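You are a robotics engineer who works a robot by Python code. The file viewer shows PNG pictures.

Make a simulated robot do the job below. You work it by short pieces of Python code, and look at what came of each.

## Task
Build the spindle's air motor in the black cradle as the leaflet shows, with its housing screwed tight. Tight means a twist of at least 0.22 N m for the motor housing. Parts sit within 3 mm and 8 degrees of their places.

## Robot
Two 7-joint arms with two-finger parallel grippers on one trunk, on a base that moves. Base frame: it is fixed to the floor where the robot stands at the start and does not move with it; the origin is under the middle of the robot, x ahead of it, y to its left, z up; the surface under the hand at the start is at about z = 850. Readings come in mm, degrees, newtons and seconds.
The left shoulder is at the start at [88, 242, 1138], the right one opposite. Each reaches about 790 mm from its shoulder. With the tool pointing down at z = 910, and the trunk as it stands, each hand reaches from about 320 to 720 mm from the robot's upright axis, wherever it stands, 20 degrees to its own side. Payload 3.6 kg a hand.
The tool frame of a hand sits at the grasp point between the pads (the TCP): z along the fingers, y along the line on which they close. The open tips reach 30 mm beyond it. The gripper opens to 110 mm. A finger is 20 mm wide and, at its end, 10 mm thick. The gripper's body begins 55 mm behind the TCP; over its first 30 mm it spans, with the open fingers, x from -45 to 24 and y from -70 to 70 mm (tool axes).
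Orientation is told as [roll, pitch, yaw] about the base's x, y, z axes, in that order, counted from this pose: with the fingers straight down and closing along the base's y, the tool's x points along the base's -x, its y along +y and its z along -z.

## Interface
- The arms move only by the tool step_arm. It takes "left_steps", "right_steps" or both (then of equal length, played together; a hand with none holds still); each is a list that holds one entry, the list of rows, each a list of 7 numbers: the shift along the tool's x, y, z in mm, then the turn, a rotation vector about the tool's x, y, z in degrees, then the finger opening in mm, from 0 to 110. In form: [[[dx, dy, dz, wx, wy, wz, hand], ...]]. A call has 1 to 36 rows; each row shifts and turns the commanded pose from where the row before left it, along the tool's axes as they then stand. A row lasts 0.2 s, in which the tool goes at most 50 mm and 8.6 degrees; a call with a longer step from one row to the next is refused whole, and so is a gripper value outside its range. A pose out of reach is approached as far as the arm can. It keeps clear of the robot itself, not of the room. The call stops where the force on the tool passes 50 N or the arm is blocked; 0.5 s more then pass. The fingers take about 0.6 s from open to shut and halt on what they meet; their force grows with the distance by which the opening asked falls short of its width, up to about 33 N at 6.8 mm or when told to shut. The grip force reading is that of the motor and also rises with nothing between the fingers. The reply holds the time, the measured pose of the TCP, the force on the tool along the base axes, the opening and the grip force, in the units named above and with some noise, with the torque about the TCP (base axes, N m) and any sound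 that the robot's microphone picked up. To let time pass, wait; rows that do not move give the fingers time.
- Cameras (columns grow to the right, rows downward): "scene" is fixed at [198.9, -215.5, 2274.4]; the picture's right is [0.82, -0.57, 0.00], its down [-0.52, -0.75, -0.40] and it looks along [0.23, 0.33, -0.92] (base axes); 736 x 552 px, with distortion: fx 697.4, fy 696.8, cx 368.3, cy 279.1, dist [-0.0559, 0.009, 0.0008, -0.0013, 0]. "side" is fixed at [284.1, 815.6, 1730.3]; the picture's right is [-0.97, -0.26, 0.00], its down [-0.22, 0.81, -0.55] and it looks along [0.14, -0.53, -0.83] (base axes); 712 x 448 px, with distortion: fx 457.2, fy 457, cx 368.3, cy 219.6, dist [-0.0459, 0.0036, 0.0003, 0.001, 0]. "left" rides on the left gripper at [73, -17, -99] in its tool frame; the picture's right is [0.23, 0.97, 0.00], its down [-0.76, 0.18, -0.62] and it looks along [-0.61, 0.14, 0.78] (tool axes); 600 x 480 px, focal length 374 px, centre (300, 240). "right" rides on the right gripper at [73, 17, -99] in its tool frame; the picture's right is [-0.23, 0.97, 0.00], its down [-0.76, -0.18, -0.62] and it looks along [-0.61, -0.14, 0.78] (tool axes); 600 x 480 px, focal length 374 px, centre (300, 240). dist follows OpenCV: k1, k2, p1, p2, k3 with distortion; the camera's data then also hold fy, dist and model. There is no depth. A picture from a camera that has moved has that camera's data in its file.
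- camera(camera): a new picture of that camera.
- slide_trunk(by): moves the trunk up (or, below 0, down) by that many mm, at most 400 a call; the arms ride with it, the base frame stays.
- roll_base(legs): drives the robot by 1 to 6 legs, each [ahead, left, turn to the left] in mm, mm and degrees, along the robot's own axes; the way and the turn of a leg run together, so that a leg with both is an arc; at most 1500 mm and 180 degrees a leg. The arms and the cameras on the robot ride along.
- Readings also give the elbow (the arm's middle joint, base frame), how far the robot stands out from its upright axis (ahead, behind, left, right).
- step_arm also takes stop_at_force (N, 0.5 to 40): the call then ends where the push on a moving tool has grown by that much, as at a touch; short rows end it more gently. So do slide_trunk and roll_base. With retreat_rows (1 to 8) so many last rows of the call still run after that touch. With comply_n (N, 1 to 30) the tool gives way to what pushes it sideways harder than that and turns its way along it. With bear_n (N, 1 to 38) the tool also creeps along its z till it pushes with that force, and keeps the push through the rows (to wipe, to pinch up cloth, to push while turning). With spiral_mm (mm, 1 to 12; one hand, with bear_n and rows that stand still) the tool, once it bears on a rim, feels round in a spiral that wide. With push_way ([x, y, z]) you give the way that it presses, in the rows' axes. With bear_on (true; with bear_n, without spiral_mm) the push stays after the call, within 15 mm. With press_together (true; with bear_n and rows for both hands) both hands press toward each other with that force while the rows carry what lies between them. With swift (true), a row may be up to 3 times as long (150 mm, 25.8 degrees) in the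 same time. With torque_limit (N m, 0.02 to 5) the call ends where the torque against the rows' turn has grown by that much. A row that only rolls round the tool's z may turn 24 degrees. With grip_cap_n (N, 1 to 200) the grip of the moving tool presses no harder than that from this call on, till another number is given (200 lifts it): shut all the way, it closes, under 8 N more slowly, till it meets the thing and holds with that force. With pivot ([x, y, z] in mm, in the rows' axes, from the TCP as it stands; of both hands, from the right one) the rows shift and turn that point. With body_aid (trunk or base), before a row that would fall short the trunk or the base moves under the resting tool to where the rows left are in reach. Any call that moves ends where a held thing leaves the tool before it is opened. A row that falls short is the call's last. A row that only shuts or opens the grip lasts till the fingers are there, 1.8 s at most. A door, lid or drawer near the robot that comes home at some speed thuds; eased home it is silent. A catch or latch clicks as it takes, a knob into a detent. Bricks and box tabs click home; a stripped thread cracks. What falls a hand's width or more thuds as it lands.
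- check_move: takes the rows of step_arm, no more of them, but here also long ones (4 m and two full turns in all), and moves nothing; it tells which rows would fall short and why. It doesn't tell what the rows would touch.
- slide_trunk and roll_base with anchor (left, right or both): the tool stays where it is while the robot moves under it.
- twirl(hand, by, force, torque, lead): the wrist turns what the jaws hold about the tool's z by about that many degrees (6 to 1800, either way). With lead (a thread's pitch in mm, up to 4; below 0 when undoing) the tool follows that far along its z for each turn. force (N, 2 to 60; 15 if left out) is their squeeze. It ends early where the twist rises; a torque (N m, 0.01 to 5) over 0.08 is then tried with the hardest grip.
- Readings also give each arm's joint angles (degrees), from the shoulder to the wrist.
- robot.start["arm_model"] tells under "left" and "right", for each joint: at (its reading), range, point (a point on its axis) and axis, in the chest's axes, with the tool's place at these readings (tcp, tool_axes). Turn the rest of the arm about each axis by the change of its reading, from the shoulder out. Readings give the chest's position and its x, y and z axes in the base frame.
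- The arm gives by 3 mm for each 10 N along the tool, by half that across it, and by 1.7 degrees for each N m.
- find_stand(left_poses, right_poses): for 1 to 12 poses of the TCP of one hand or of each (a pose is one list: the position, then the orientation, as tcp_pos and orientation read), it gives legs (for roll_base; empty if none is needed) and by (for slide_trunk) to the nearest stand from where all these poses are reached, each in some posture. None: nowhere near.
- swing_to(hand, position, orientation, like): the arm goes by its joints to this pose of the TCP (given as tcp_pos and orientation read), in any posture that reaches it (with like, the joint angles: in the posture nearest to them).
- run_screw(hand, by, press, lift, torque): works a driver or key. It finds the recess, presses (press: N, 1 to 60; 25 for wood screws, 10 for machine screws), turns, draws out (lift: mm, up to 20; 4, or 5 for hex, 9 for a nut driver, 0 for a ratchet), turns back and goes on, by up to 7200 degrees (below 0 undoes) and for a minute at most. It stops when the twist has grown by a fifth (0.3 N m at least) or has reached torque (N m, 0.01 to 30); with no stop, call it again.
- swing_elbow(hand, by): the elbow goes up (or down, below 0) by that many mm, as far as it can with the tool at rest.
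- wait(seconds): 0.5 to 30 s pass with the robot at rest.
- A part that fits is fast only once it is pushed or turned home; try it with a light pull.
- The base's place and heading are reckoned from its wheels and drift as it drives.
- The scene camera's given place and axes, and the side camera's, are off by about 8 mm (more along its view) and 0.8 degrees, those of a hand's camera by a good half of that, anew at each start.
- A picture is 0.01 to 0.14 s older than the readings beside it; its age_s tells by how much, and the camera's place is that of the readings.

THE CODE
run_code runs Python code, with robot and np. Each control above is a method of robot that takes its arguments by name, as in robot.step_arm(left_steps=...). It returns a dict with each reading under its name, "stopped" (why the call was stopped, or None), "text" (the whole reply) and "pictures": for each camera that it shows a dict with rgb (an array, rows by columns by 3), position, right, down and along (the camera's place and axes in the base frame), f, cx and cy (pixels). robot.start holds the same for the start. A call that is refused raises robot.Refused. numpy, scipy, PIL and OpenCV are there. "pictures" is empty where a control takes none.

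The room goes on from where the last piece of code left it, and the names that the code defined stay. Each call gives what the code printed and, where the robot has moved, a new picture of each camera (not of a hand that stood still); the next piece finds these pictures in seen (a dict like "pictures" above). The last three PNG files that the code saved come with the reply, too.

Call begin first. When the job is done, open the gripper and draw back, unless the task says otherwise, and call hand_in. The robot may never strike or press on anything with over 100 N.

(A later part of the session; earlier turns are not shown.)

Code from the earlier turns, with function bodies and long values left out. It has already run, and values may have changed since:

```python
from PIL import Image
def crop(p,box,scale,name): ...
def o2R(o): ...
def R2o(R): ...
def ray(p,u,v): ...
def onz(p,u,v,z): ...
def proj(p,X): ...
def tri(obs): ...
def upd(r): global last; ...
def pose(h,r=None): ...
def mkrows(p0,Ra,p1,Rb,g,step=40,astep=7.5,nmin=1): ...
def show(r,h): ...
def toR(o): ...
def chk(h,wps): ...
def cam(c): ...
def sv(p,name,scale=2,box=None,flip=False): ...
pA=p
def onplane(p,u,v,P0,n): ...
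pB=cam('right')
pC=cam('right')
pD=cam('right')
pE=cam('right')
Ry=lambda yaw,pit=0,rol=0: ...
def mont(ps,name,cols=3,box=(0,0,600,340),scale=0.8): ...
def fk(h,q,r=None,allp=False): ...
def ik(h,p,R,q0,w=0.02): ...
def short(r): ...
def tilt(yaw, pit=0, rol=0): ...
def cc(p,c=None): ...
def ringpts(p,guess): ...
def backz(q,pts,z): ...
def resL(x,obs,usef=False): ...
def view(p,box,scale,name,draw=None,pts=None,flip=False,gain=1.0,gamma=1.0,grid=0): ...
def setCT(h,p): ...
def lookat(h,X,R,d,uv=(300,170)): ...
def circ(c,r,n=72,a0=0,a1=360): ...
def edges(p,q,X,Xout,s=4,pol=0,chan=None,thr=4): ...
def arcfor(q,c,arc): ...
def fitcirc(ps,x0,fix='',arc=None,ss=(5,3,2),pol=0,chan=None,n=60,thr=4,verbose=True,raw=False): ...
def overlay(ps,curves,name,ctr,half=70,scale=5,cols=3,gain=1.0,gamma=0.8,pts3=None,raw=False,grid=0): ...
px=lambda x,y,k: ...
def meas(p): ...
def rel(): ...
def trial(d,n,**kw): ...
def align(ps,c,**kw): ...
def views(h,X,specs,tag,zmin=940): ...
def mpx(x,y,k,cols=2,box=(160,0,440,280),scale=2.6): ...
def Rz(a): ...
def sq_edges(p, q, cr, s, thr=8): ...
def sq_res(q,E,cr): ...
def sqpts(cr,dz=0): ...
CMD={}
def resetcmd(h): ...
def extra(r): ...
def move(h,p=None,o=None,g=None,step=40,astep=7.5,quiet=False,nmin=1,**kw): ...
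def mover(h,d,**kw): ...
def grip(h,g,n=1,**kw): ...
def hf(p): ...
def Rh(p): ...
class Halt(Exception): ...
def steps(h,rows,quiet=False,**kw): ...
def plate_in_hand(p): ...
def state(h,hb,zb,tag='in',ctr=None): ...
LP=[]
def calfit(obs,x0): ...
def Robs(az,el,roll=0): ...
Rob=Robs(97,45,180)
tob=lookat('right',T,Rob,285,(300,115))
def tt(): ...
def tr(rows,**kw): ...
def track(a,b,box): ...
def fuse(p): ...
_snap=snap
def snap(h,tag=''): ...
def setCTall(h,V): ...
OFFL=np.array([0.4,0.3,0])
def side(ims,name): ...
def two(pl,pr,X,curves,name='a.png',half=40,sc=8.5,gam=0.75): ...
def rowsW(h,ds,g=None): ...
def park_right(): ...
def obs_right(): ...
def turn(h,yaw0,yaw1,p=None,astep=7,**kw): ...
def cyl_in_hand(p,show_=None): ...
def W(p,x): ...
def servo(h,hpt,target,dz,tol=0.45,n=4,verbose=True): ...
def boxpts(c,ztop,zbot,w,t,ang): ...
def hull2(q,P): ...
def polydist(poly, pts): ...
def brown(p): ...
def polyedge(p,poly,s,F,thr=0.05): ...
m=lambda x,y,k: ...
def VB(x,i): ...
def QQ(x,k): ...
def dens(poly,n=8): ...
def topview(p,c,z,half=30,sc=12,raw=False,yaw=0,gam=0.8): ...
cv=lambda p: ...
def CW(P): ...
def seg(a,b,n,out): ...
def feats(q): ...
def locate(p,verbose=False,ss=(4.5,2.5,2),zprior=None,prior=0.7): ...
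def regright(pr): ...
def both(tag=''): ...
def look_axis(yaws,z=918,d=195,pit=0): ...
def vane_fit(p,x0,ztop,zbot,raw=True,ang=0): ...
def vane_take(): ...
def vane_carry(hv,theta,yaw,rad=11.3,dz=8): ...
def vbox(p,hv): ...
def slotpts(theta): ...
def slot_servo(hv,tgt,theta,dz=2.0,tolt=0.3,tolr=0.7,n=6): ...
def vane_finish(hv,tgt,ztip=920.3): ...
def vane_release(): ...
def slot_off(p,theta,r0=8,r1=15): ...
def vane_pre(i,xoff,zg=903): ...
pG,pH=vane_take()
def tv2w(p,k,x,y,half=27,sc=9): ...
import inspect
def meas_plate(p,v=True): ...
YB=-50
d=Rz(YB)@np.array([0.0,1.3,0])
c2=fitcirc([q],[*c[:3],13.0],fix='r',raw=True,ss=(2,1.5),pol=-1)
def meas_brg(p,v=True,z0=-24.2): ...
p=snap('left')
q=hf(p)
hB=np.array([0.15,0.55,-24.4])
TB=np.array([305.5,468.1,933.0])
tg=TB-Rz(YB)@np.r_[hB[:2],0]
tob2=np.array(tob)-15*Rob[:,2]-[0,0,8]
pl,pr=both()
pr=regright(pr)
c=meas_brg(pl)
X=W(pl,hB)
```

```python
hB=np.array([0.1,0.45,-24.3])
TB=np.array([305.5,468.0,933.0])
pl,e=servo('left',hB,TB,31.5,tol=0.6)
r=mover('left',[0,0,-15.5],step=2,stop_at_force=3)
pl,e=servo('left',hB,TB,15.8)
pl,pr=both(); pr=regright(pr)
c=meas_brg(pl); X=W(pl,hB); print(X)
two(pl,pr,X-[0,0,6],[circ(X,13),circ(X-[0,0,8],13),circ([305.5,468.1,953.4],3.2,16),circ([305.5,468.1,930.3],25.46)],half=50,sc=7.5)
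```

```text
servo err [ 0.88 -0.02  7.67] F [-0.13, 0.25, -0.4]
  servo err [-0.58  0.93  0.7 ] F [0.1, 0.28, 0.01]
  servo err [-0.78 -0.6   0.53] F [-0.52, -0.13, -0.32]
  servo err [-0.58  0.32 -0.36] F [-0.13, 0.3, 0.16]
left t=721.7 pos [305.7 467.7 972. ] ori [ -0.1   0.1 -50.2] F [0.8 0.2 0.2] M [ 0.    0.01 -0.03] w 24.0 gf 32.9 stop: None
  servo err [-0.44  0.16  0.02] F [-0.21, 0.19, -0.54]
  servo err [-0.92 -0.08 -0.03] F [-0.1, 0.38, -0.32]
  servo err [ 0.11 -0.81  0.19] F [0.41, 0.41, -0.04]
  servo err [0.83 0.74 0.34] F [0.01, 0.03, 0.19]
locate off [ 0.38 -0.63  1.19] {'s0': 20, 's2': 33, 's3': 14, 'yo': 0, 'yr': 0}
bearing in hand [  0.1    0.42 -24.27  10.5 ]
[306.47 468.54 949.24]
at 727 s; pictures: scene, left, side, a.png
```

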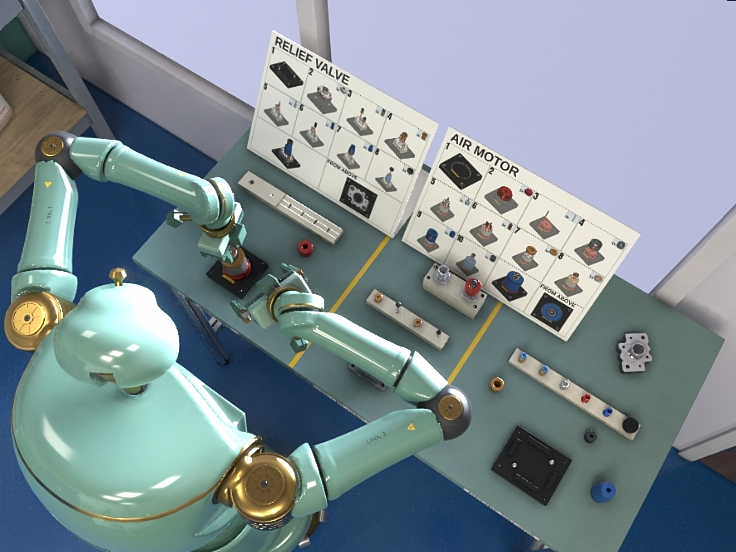

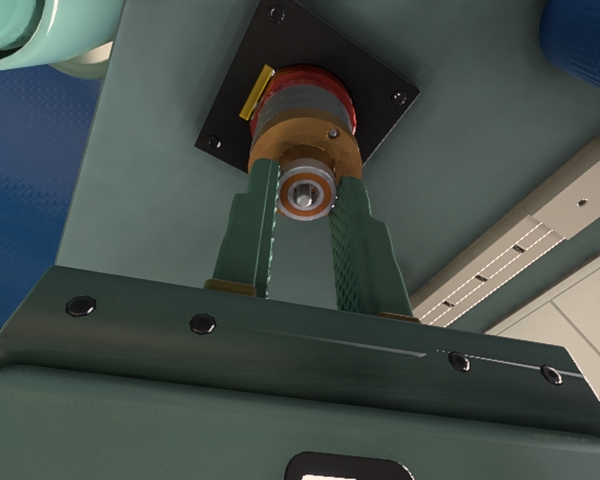

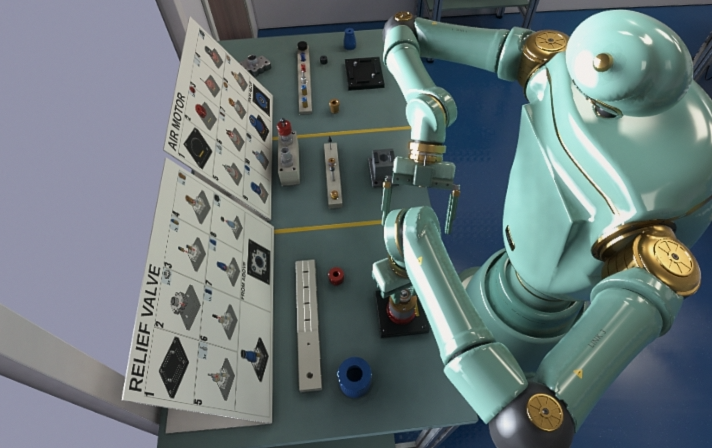

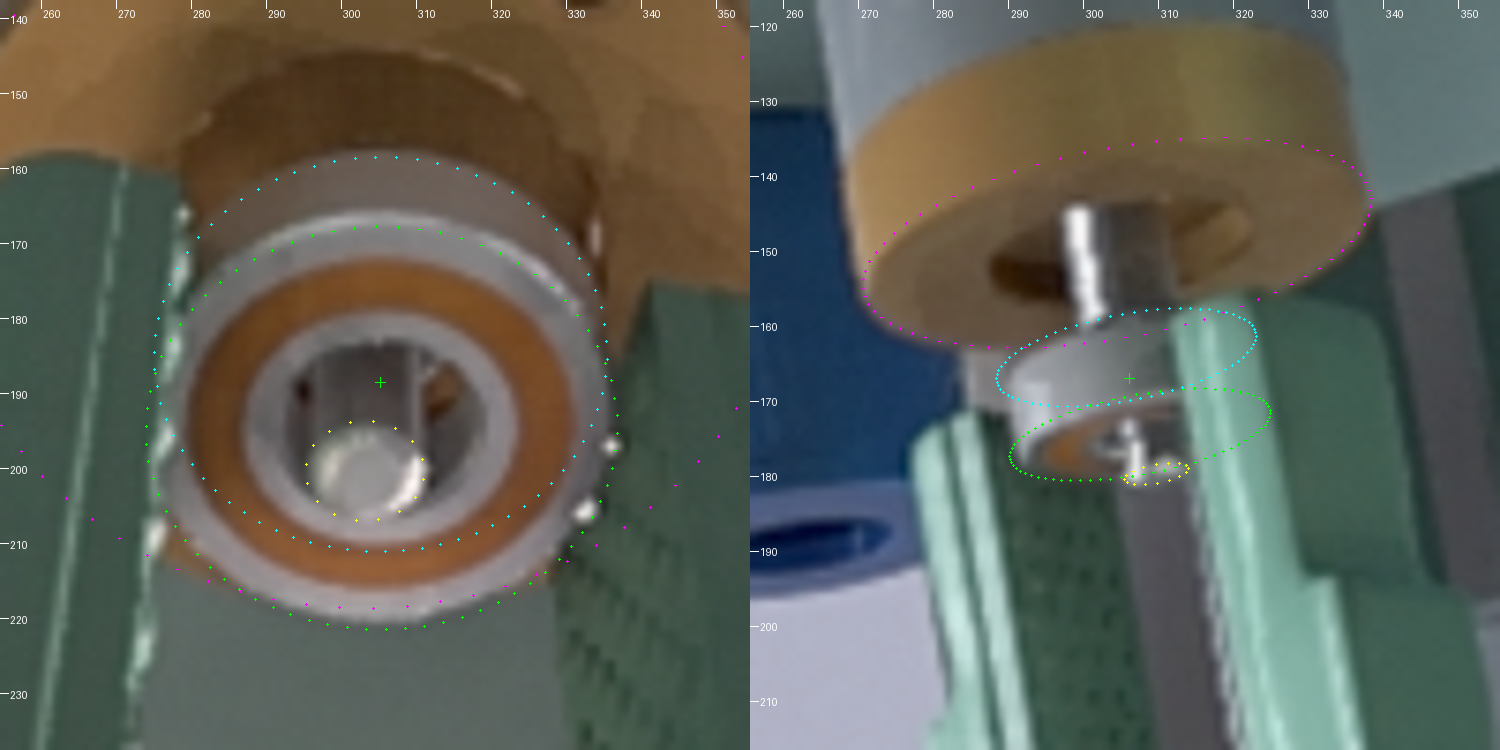

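```python
r=steps('left',rowsW('left',[(-0.5,-0.35,-1.0)]+[(0,0,-1)]*11),stop_at_force=4)
r=upd(robot.wait(seconds=0.6)); print(r['left_mean force'])
pl,pr=both(); pr=regright(pr)
c=meas_brg(pl); X=W(pl,c); print(X)
two(pl,pr,X-[0,0,3],[circ(X,13),circ(X-[0,0,8],13),circ([305.5,468.1,953.4],3.2,16),circ([305.5,468.1,930.3],25.46)],half=50,sc=7.5)
```

```text
left t=730.1 pos [305.6 467.  960.3] ori [  0.    0.  -50.2] F [ 0.9  0.  -0.2] M [ 0.    0.03 -0.03] w 24.0 gf 33.3 stop: stopped in row 12 (left hand): the force on the tool changed by as much as was asked; the commanded pose now lies on the row's line, as far along as the tool got
   >> stopped in row 12 (left hand): the force on the tool changed by as much as was asked; the commanded pose now lies on the row's line, as far along as the tool got
[1.02, 0.37, 0.77]
locate off [-0.29  0.62  0.85] {'s0': 20, 's2': 32, 's3': 13, 'yo': 0, 'yr': 0}
bearing in hand [  0.16   0.45 -24.37  10.5 ]
[305.18 467.52 936.84]
at 731 s; pictures: scene, left, side, a.png
```

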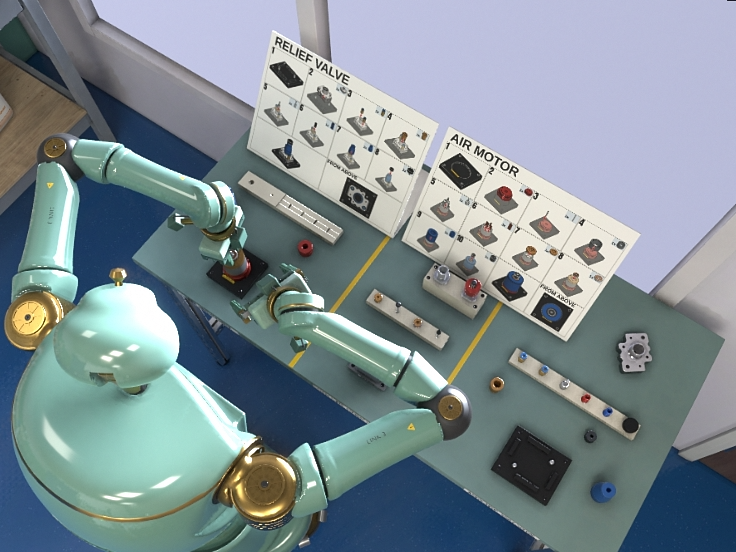

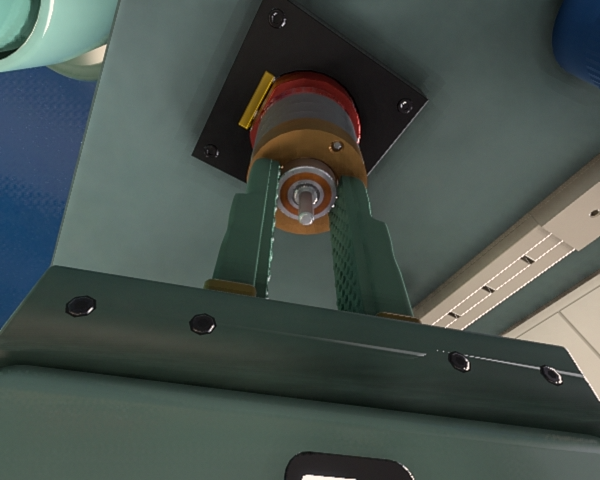

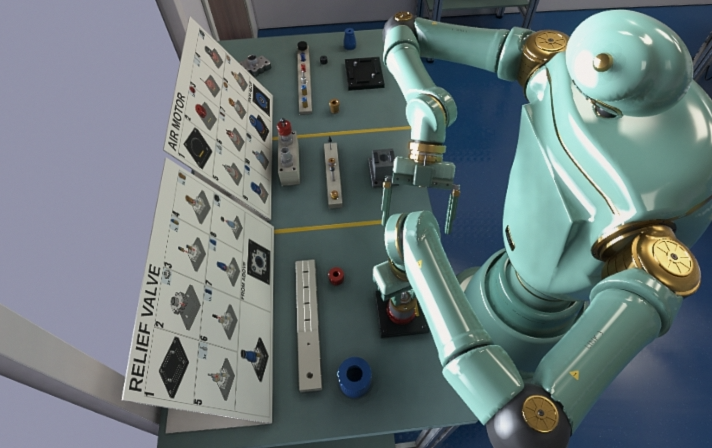

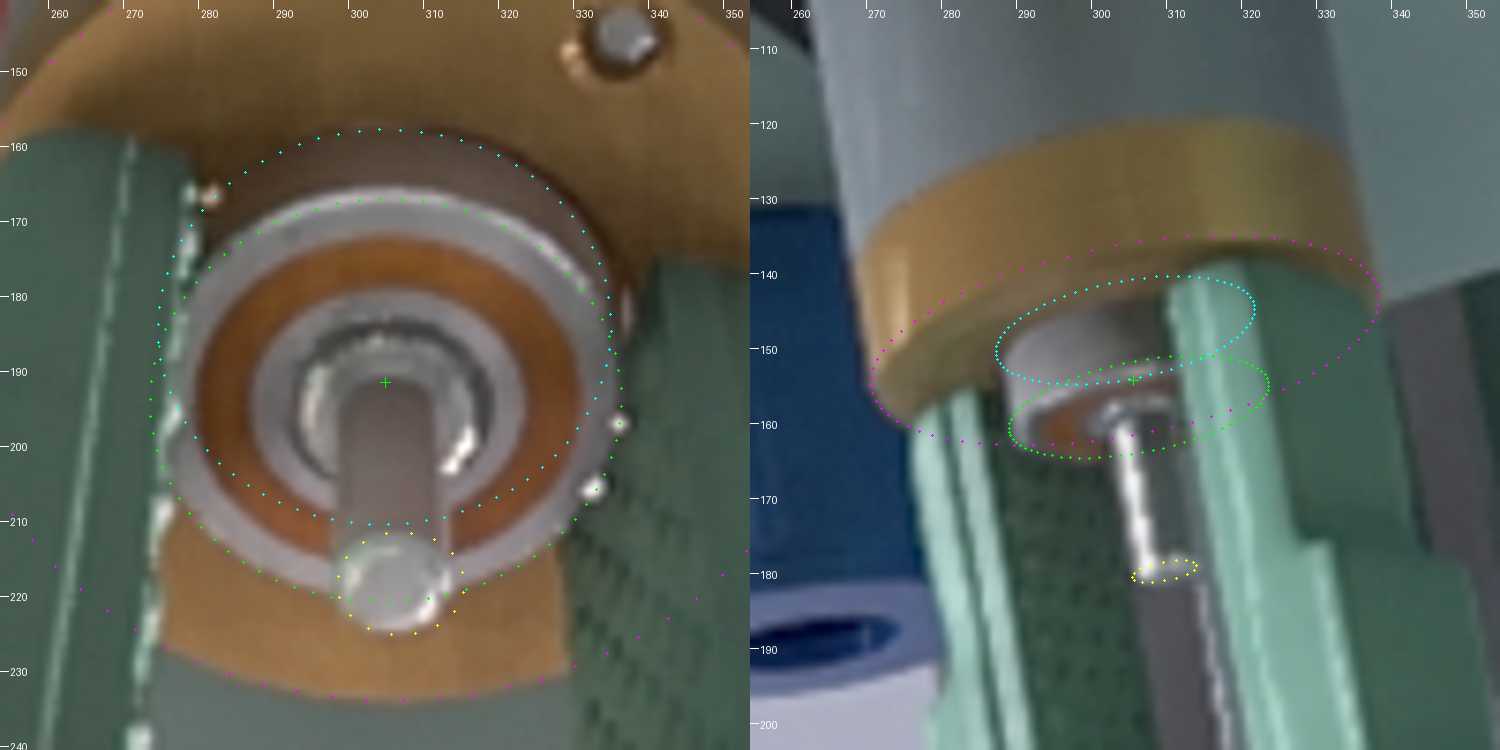

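```python
r=grip('left',33,n=3)
r=mover('left',[0,0,12],step=4)
pl,pr=both(); pr=regright(pr)
BS=fitcirc([pl],[305.4,467.9,933.5,10.5],fix='r',ss=(5,2,1.5),chan=(1,0,-1),pol=-1,arc=('near',120))
X=np.array([305.4,467.9,933.3])
two(pl,pr,X,[circ(X,13),circ(X,10.5),circ([305.5,468.1,953.4],3.2,16),circ([305.5,468.1,930.3],25.46)],half=50,sc=7.5)
```

```text
left t=732.3 pos [305.1 467.  960.2] ori [ -0.1   0.1 -50.2] F [-0.2 -0.5 -0.1] M [-0.01  0.    0.03] w 33.3 gf 0.0 stop: None
left t=733.4 pos [304.6 468.8 972.8] ori [  0.    0.  -50.2] F [ 0.3 -0.2  0. ] M [0.01 0.01 0.02] w 33.3 gf 0.1 stop: None
locate off [0.6  0.03 0.93] {'s0': 20, 's2': 31, 's3': 13, 'yo': 0, 'yr': 0}
circle [305.37 468.69 937.38  10.5 ] n [57] mad 0.13
at 734 s; pictures: scene, left, side, a.png
```

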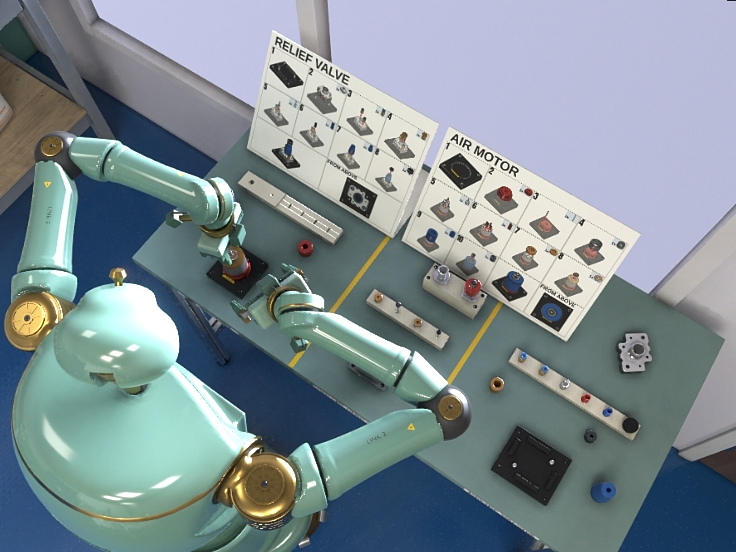

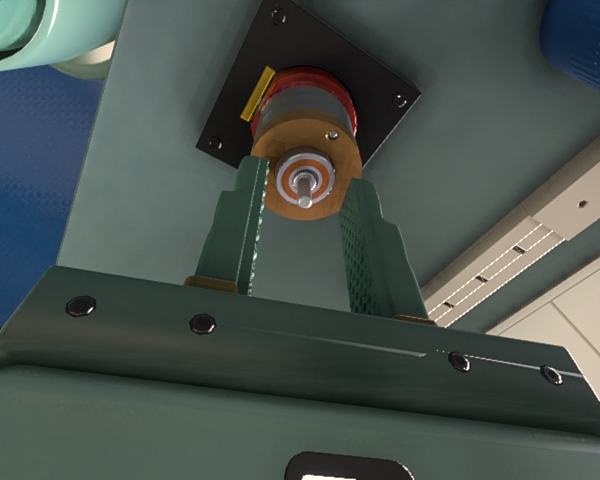

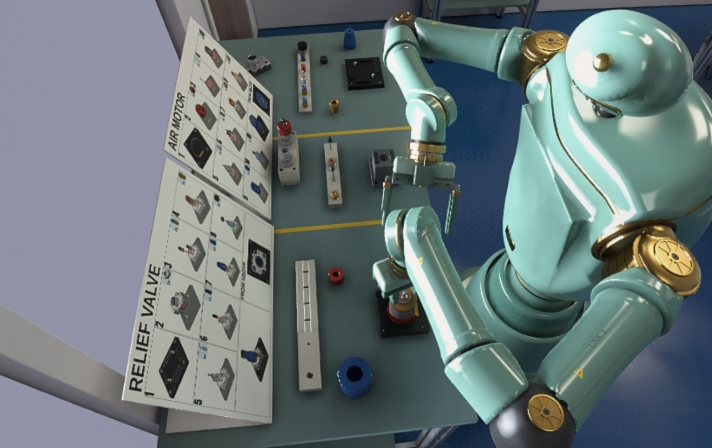

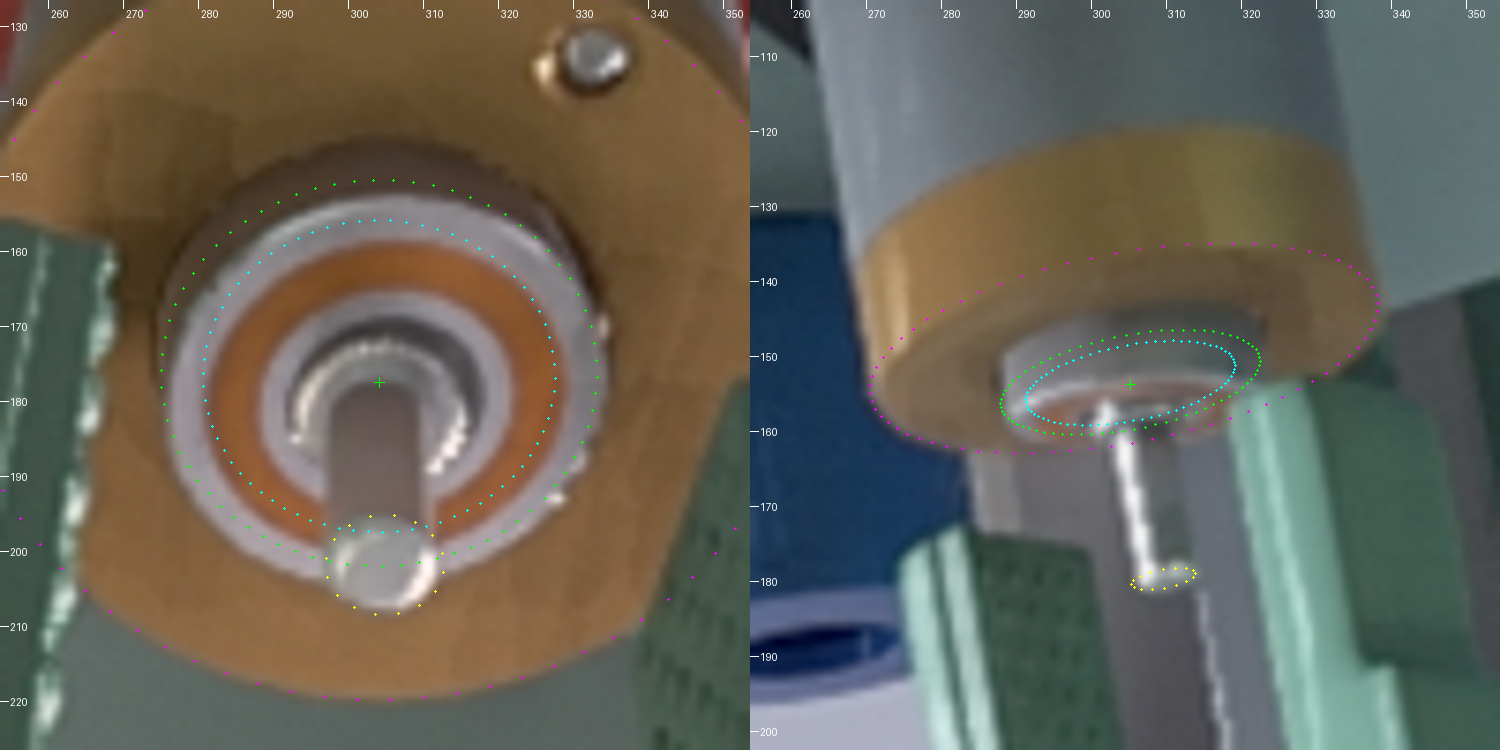

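```python
r=grip('left',14,n=3)
r=mover('left',[0,0,-8],step=1,stop_at_force=4)
z0=snap('left')['tcp'][2]
r=steps('left',[[0,0,0,0,0,0,14.]]*8,bear_n=15); extra(r)
pl,pr=both(); pr=regright(pr)
print(z0,pl['tcp'])
c=meas_brg(pl,z0=-30)
X=np.array([305.4,467.9,933.3])
two(pl,pr,X,[circ(X,13),circ([305.5,468.1,953.4],3.2,16),circ([305.5,468.1,930.3],25.46)],half=50,sc=7.5)
```

```text
left t=734.8 pos [305.4 468.7 972. ] ori [ -0.1   0.1 -50.2] F [ 0.3  0.1 -0.2] M [ 0.02 -0.03 -0.02] w 14.4 gf 0.1 stop: None
left t=736.9 pos [305.7 468.3 963.8] ori [ -0.1   0.  -50.2] F [ 0.6 -0.8 -0.1] M [-0.01 -0.01 -0.03] w 14.4 gf 0.0 stop: None
left t=739.2 pos [305.9 468.1 963. ] ori [  0.2   0.  -50.1] F [-1.5  3.4 16.4] M [0.06 0.1  0.  ] w 14.4 gf 0.0 stop: None
   >> heard: snap
   >> heard: snap
locate off [-0.75  0.3   0.88] {'s0': 21, 's2': 33, 's3': 13, 'yl': 0, 'yo': 0, 'yr': 0}
963.2293042451707 [305.03 467.65 963.8 ]
bearing in hand [  0.46   0.15 -30.54  10.5 ]
at 740 s; pictures: scene, left, side, a.png
```

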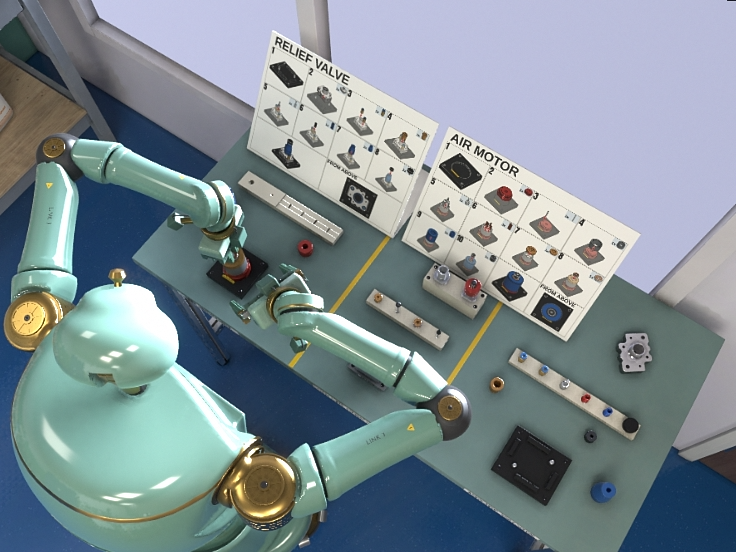

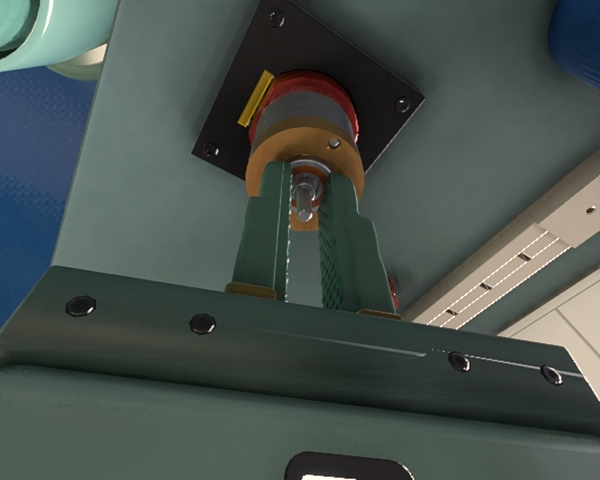

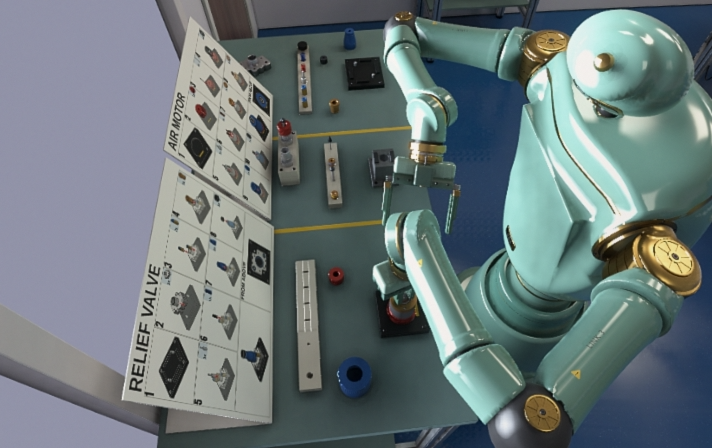

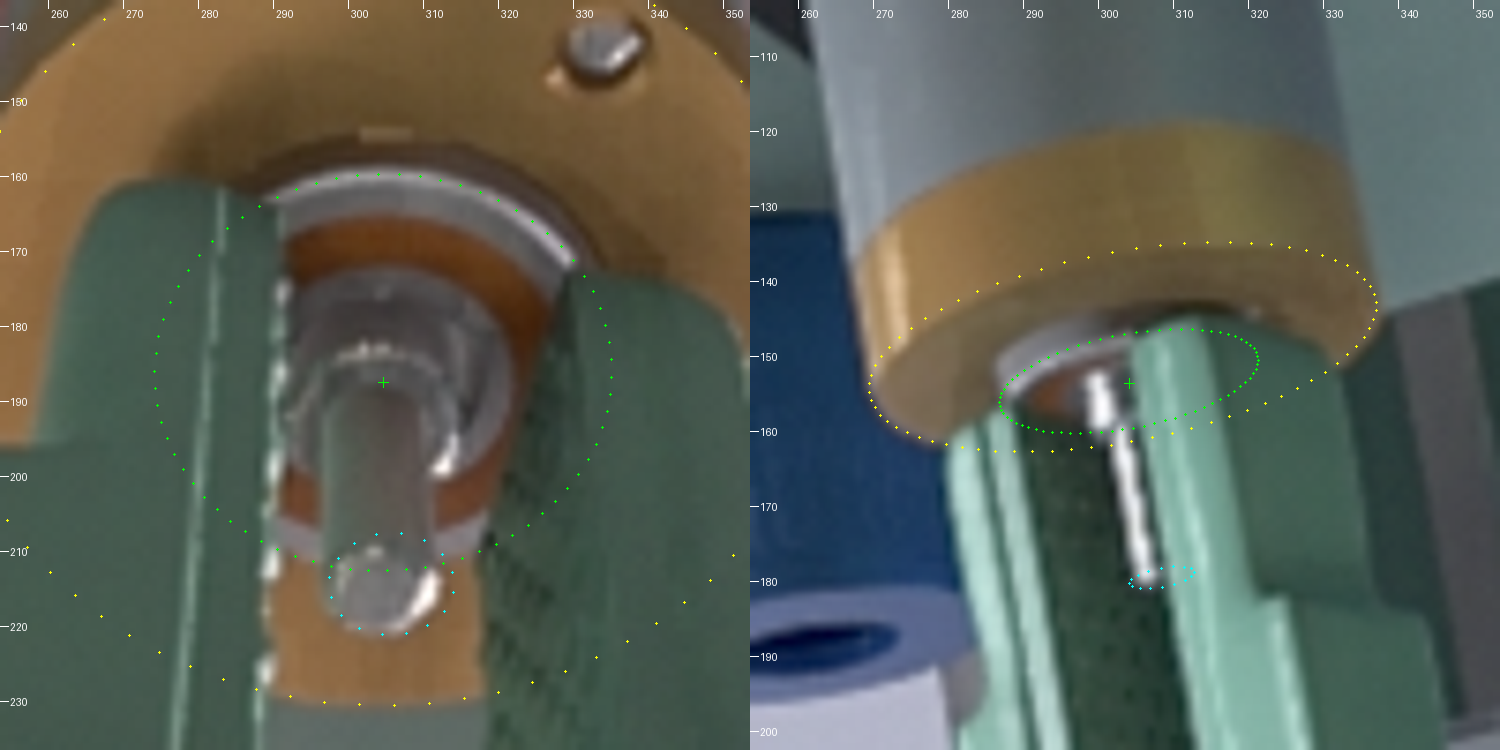

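```python
r=steps('left',[[0,0,0,0,0,0,14.]]*4,bear_n=20); extra(r)
pl=locate(snap('left')); print(pl['tcp'])
r=mover('left',[0,0,8],step=4,quiet=True)
r=grip('left',40,n=1,quiet=True)
r=mover('left',[0,0,30],step=10,g=70)
pl,pr=both(); pr=regright(pr)
BS=fitcirc([pl,pr],[305.4,467.9,933.3,10.5],fix='r',ss=(3,2,1.5),chan=(1,0,-1),pol=-1,arc=('near',120))
X=np.array([305.4,467.9,933.3])
two(pl,pr,X,[circ(X,13),circ(X,10.5),circ([305.5,468.1,953.4],3.2,16),circ([305.5,468.1,930.3],25.46)],half=60,sc=6.5)
```

```text
left t=740.7 pos [305.9 468.  963. ] ori [  0.2  -0.1 -50.1] F [-1.2  3.2 21.4] M [0.1  0.11 0.02] w 14.4 gf 0.0 stop: None
[305.18 467.57 963.92]
left t=743.8 pos [306.3 468.3 993.5] ori [ -0.1   0.  -50.2] F [ 0.4 -0.5 -0.1] M [-0.02  0.04  0.02] w 70.3 gf 0.1 stop: None
locate off [-0.66  0.18  1.01] {'s0': 22, 's2': 28, 's3': 14, 'yo': 0, 'yr': 0}
circle [305.39 467.86 933.62  10.5 ] n [60, 60] mad 0.09
at 744 s; pictures: scene, left, side, a.png
```

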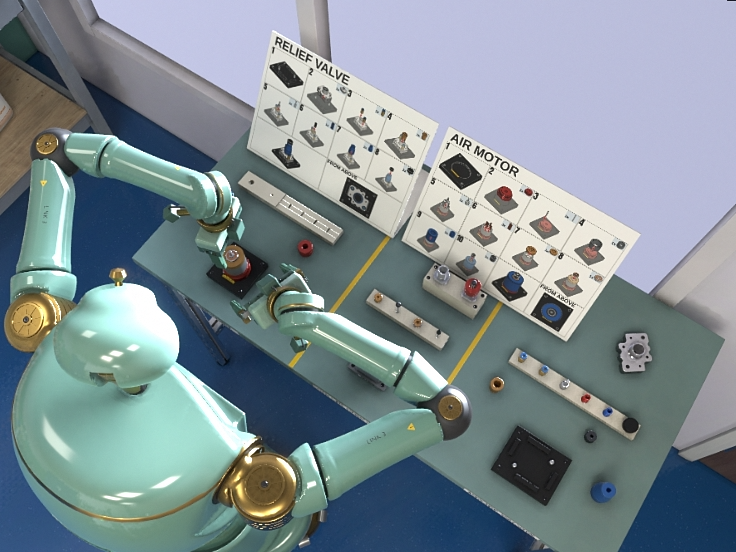

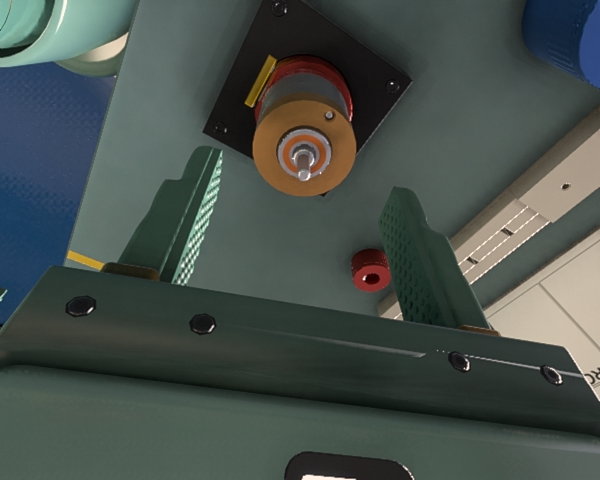

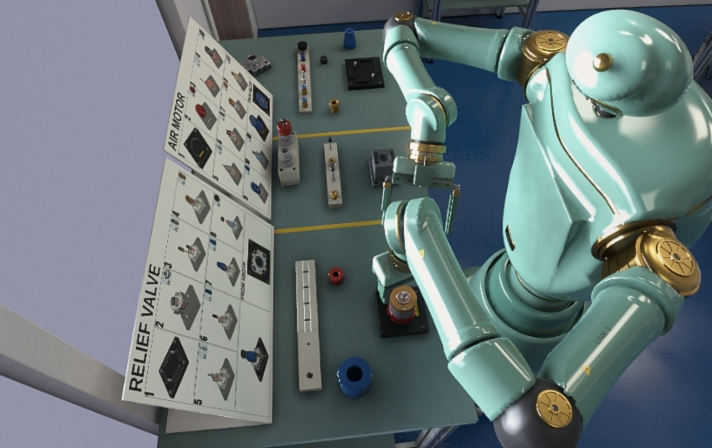

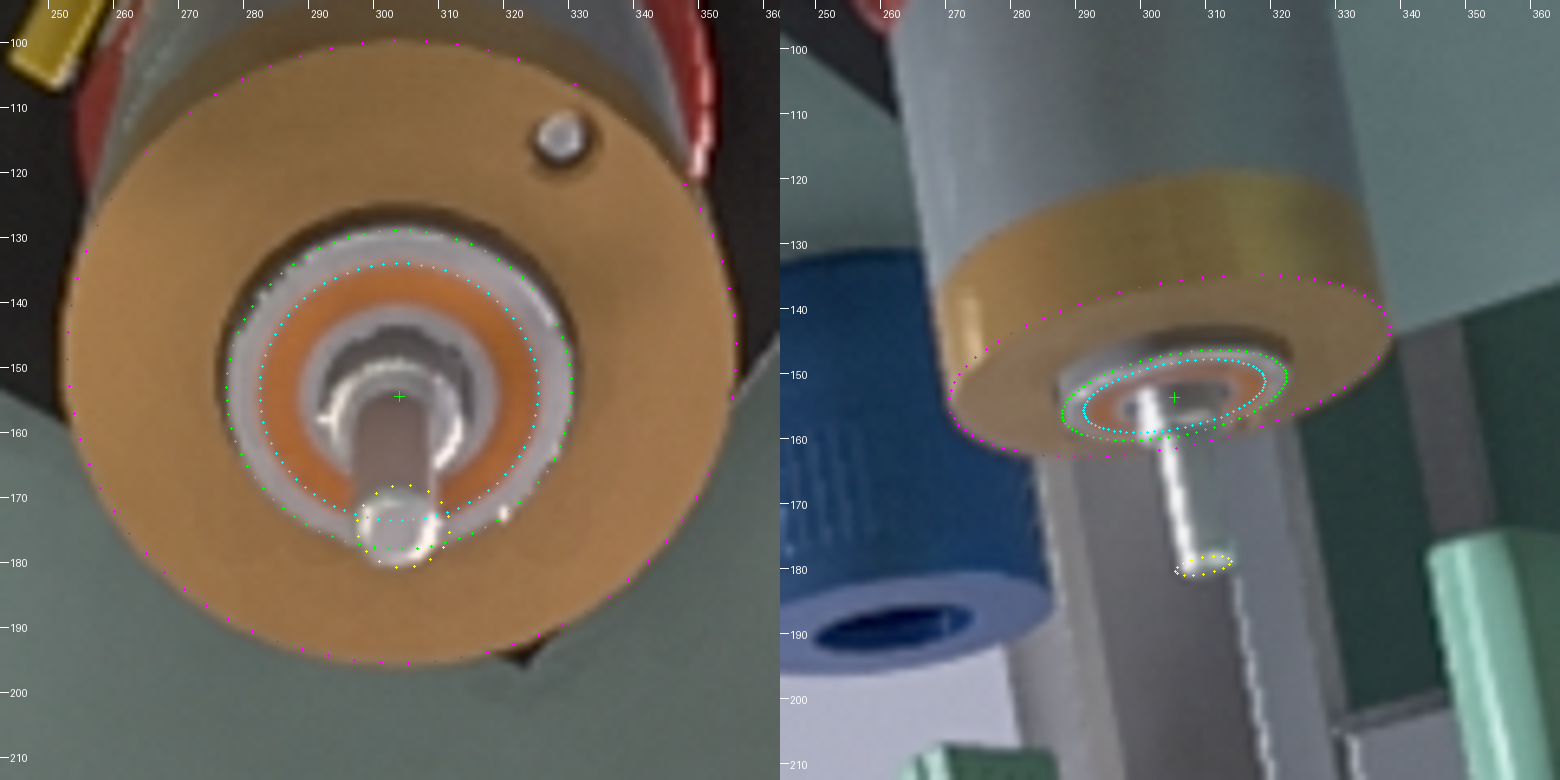

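```python
H0=np.array([345,640,905.])
r=move('left',[320,540,1010],Ry(-40),g=90,quiet=True)
ph=views('left',H0,[(Ry(-50),210,(300,150)),(Ry(15),210,(300,150)),(Ry(60),210,(300,150))],'hs',zmin=965)
mont(ph,'b.png',cols=3,scale=0.9)
```

```text
left t=751.7 pos [341.  633.3 986.8] ori [ 0.1  0.  59.9] F [ 0.6 -1.1  0.4] M [-0.01  0.    0.02] w 90.3 gf 0.0 stop: None
[123.1, 50.8, -113.5, 98.1, 133.2, -99.1, 112.2]
at 752 s; pictures: scene, left, side, b.png
```

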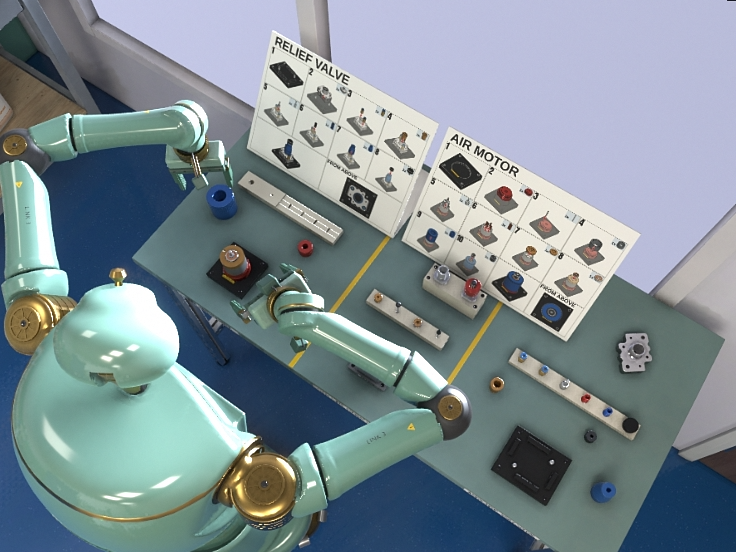

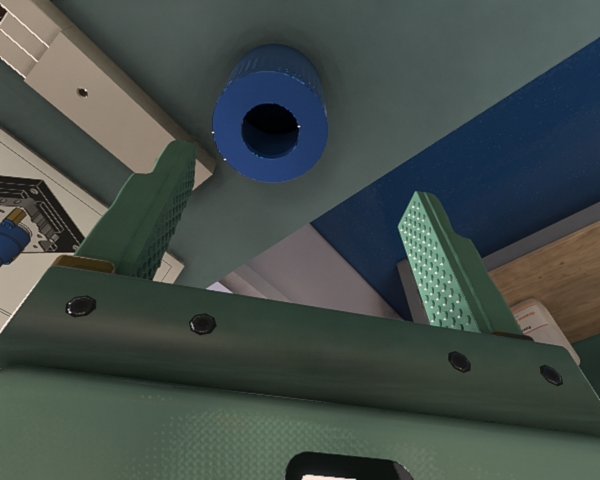

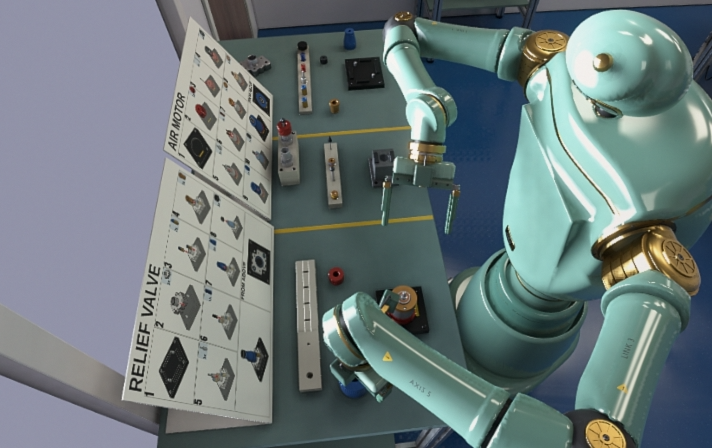

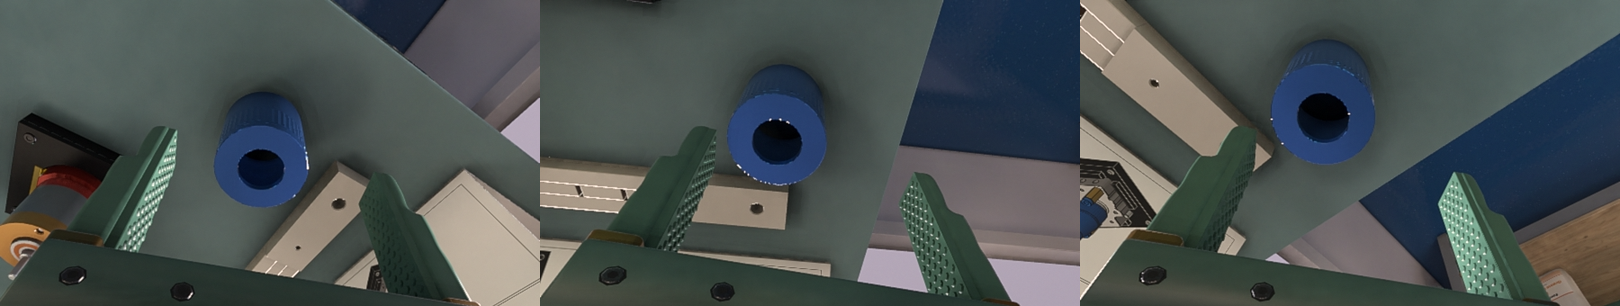

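```python
obs=[(cc(ph[0]),261/0.9,166/0.9),(cc(ph[1]),(777-540)/0.9,139/0.9),(cc(ph[2]),270,127)]
Xh,res=tri(obs); print(Xh,res)
HO=fitcirc(ph,[*Xh,30.5],ss=(6,3,2))
HI=fitcirc(ph,[*HO[:3],15],ss=(4,3,2))
HB=fitcirc(ph,[HO[0],HO[1],851,HO[3]],fix='xy',ss=(4,3,2),arc=('near',60))
overlay(ph,[circ(HO,HO[3]),circ(HI,HI[3]),circ(HB,HB[3])],'a.png',HO-[0,0,20,0],half=85,scale=3.3,gamma=0.6)
```

```text
[356.78 623.66 904.58] [0.86, 0.75, 1.11]
circle [358.15 623.74 907.97  30.1 ] n [60, 60, 22] mad 0.20
circle [358.1  623.59 908.1   14.85] n [60, 60, 24] mad 0.14
circle [358.15 623.74 849.55  30.21] n [60, 60, 31] mad 0.08
at 752 s; pictures: a.png
```

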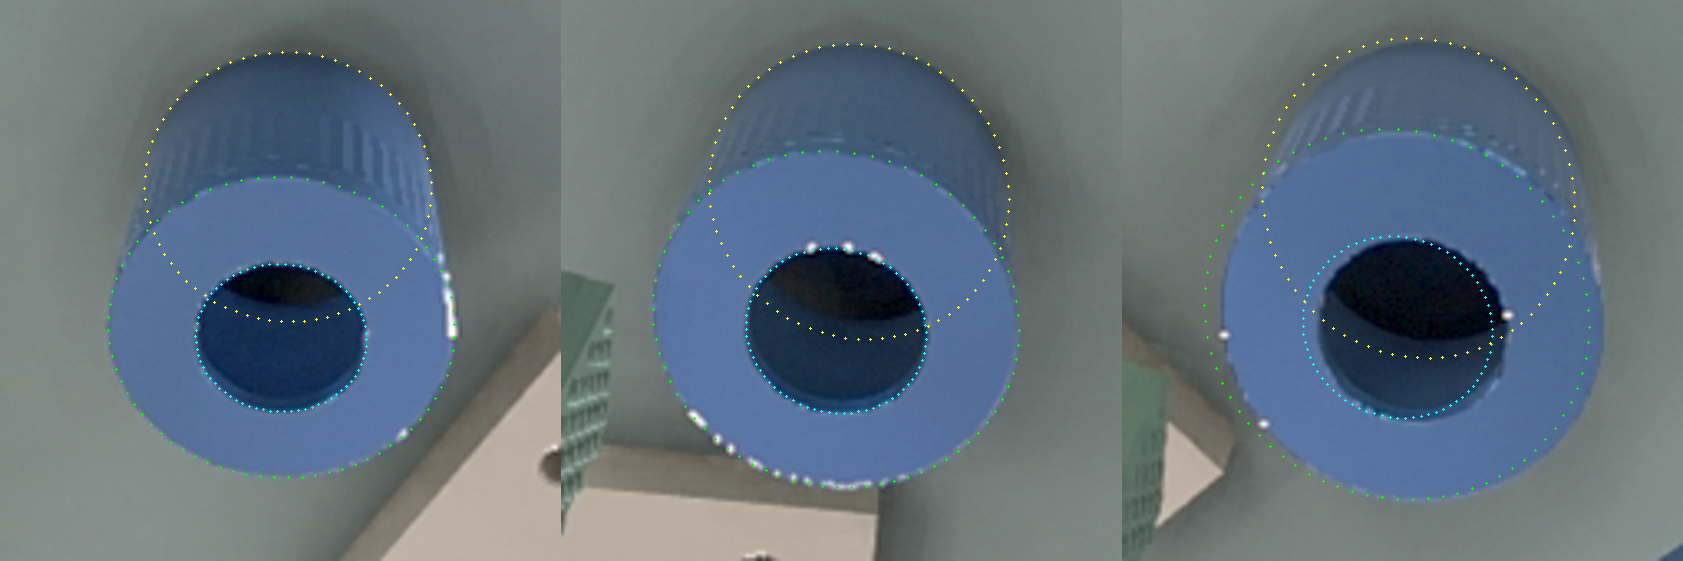

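```python
YH=40
tH=np.r_[HO[:2],0]-Rz(YH)@np.r_[OFFL[:2],0]
r=move('left',[tH[0]-0.5,tH[1],950],Ry(YH),g=80,step=15,astep=4)
p=snap('left'); q=hf(p)
c=fitcirc([q],[0.4,0.3,908.3-p['tcp'][2],30.1],fix='r',raw=True,ss=(7,3,2))
print(W(p,c))
overlay([q],[circ(c,c[3])],'b.png',c,half=110,scale=3.5,raw=True)
import os,glob
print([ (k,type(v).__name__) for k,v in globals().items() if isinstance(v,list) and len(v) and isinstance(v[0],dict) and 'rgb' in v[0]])
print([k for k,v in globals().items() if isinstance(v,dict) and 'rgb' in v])
print(glob.glob('*.png'))
```

```text
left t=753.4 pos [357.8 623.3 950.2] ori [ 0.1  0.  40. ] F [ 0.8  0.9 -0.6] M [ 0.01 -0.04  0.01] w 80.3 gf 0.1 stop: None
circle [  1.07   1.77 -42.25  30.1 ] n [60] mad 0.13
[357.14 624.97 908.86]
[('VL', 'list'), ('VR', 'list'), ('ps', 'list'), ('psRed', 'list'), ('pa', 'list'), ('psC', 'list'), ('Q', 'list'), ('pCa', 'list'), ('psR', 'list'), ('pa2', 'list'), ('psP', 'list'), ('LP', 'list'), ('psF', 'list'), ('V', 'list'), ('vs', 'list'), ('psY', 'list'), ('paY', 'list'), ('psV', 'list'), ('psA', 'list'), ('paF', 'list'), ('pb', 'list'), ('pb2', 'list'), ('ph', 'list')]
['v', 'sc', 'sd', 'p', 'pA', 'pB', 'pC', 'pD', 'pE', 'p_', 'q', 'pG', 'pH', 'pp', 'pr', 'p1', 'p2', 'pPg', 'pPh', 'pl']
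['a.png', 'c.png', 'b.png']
at 754 s; pictures: scene, left, side, b.png
```

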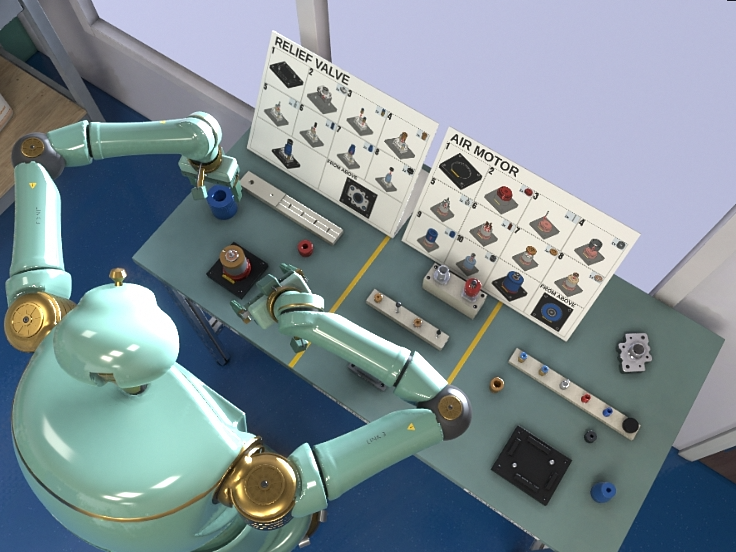

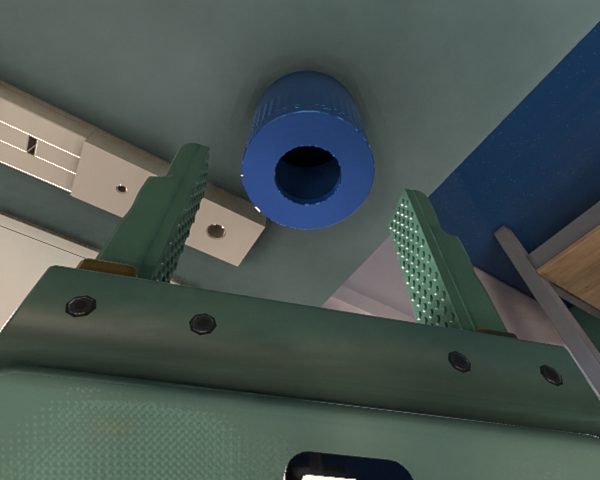

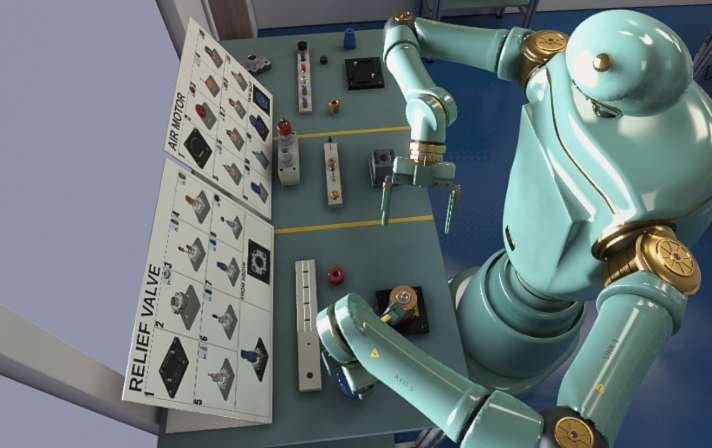

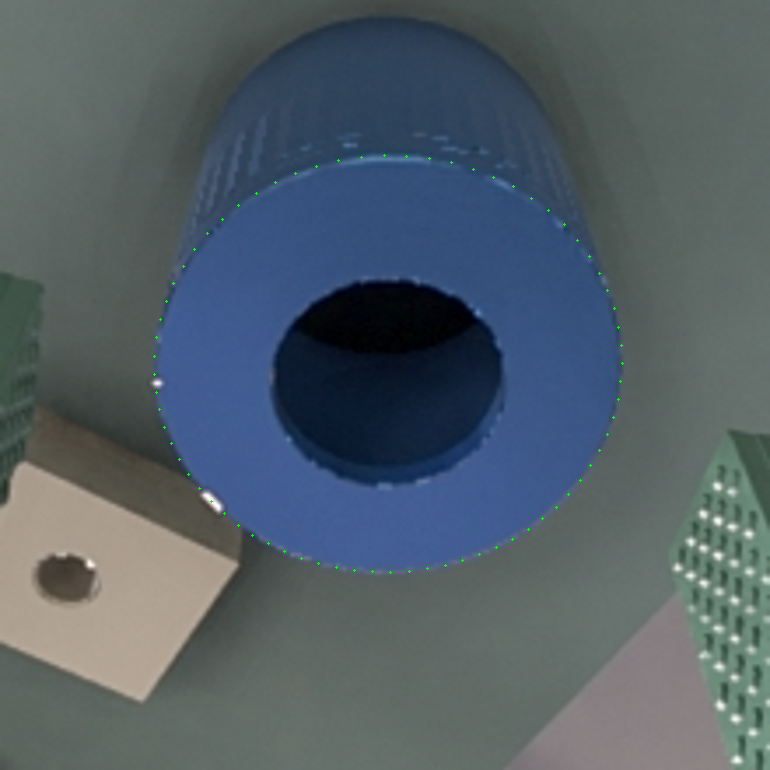

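```python
L=[pA,pB,pC,pD,pE,pG,pH]+list(LP)[:2]
ims=[Image.fromarray(x['rgb']).rotate(180).resize((480,384)) for x in L]
M=Image.new('RGB',(480*3,384*3))
for i,im in enumerate(ims[:9]): M.paste(im,((i%3)*480,(i//3)*384))
M.save('a.png'); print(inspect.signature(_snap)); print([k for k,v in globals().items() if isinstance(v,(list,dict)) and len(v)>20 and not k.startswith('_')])
```

```text
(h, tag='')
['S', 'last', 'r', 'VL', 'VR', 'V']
at 754 s; pictures: a.png
```

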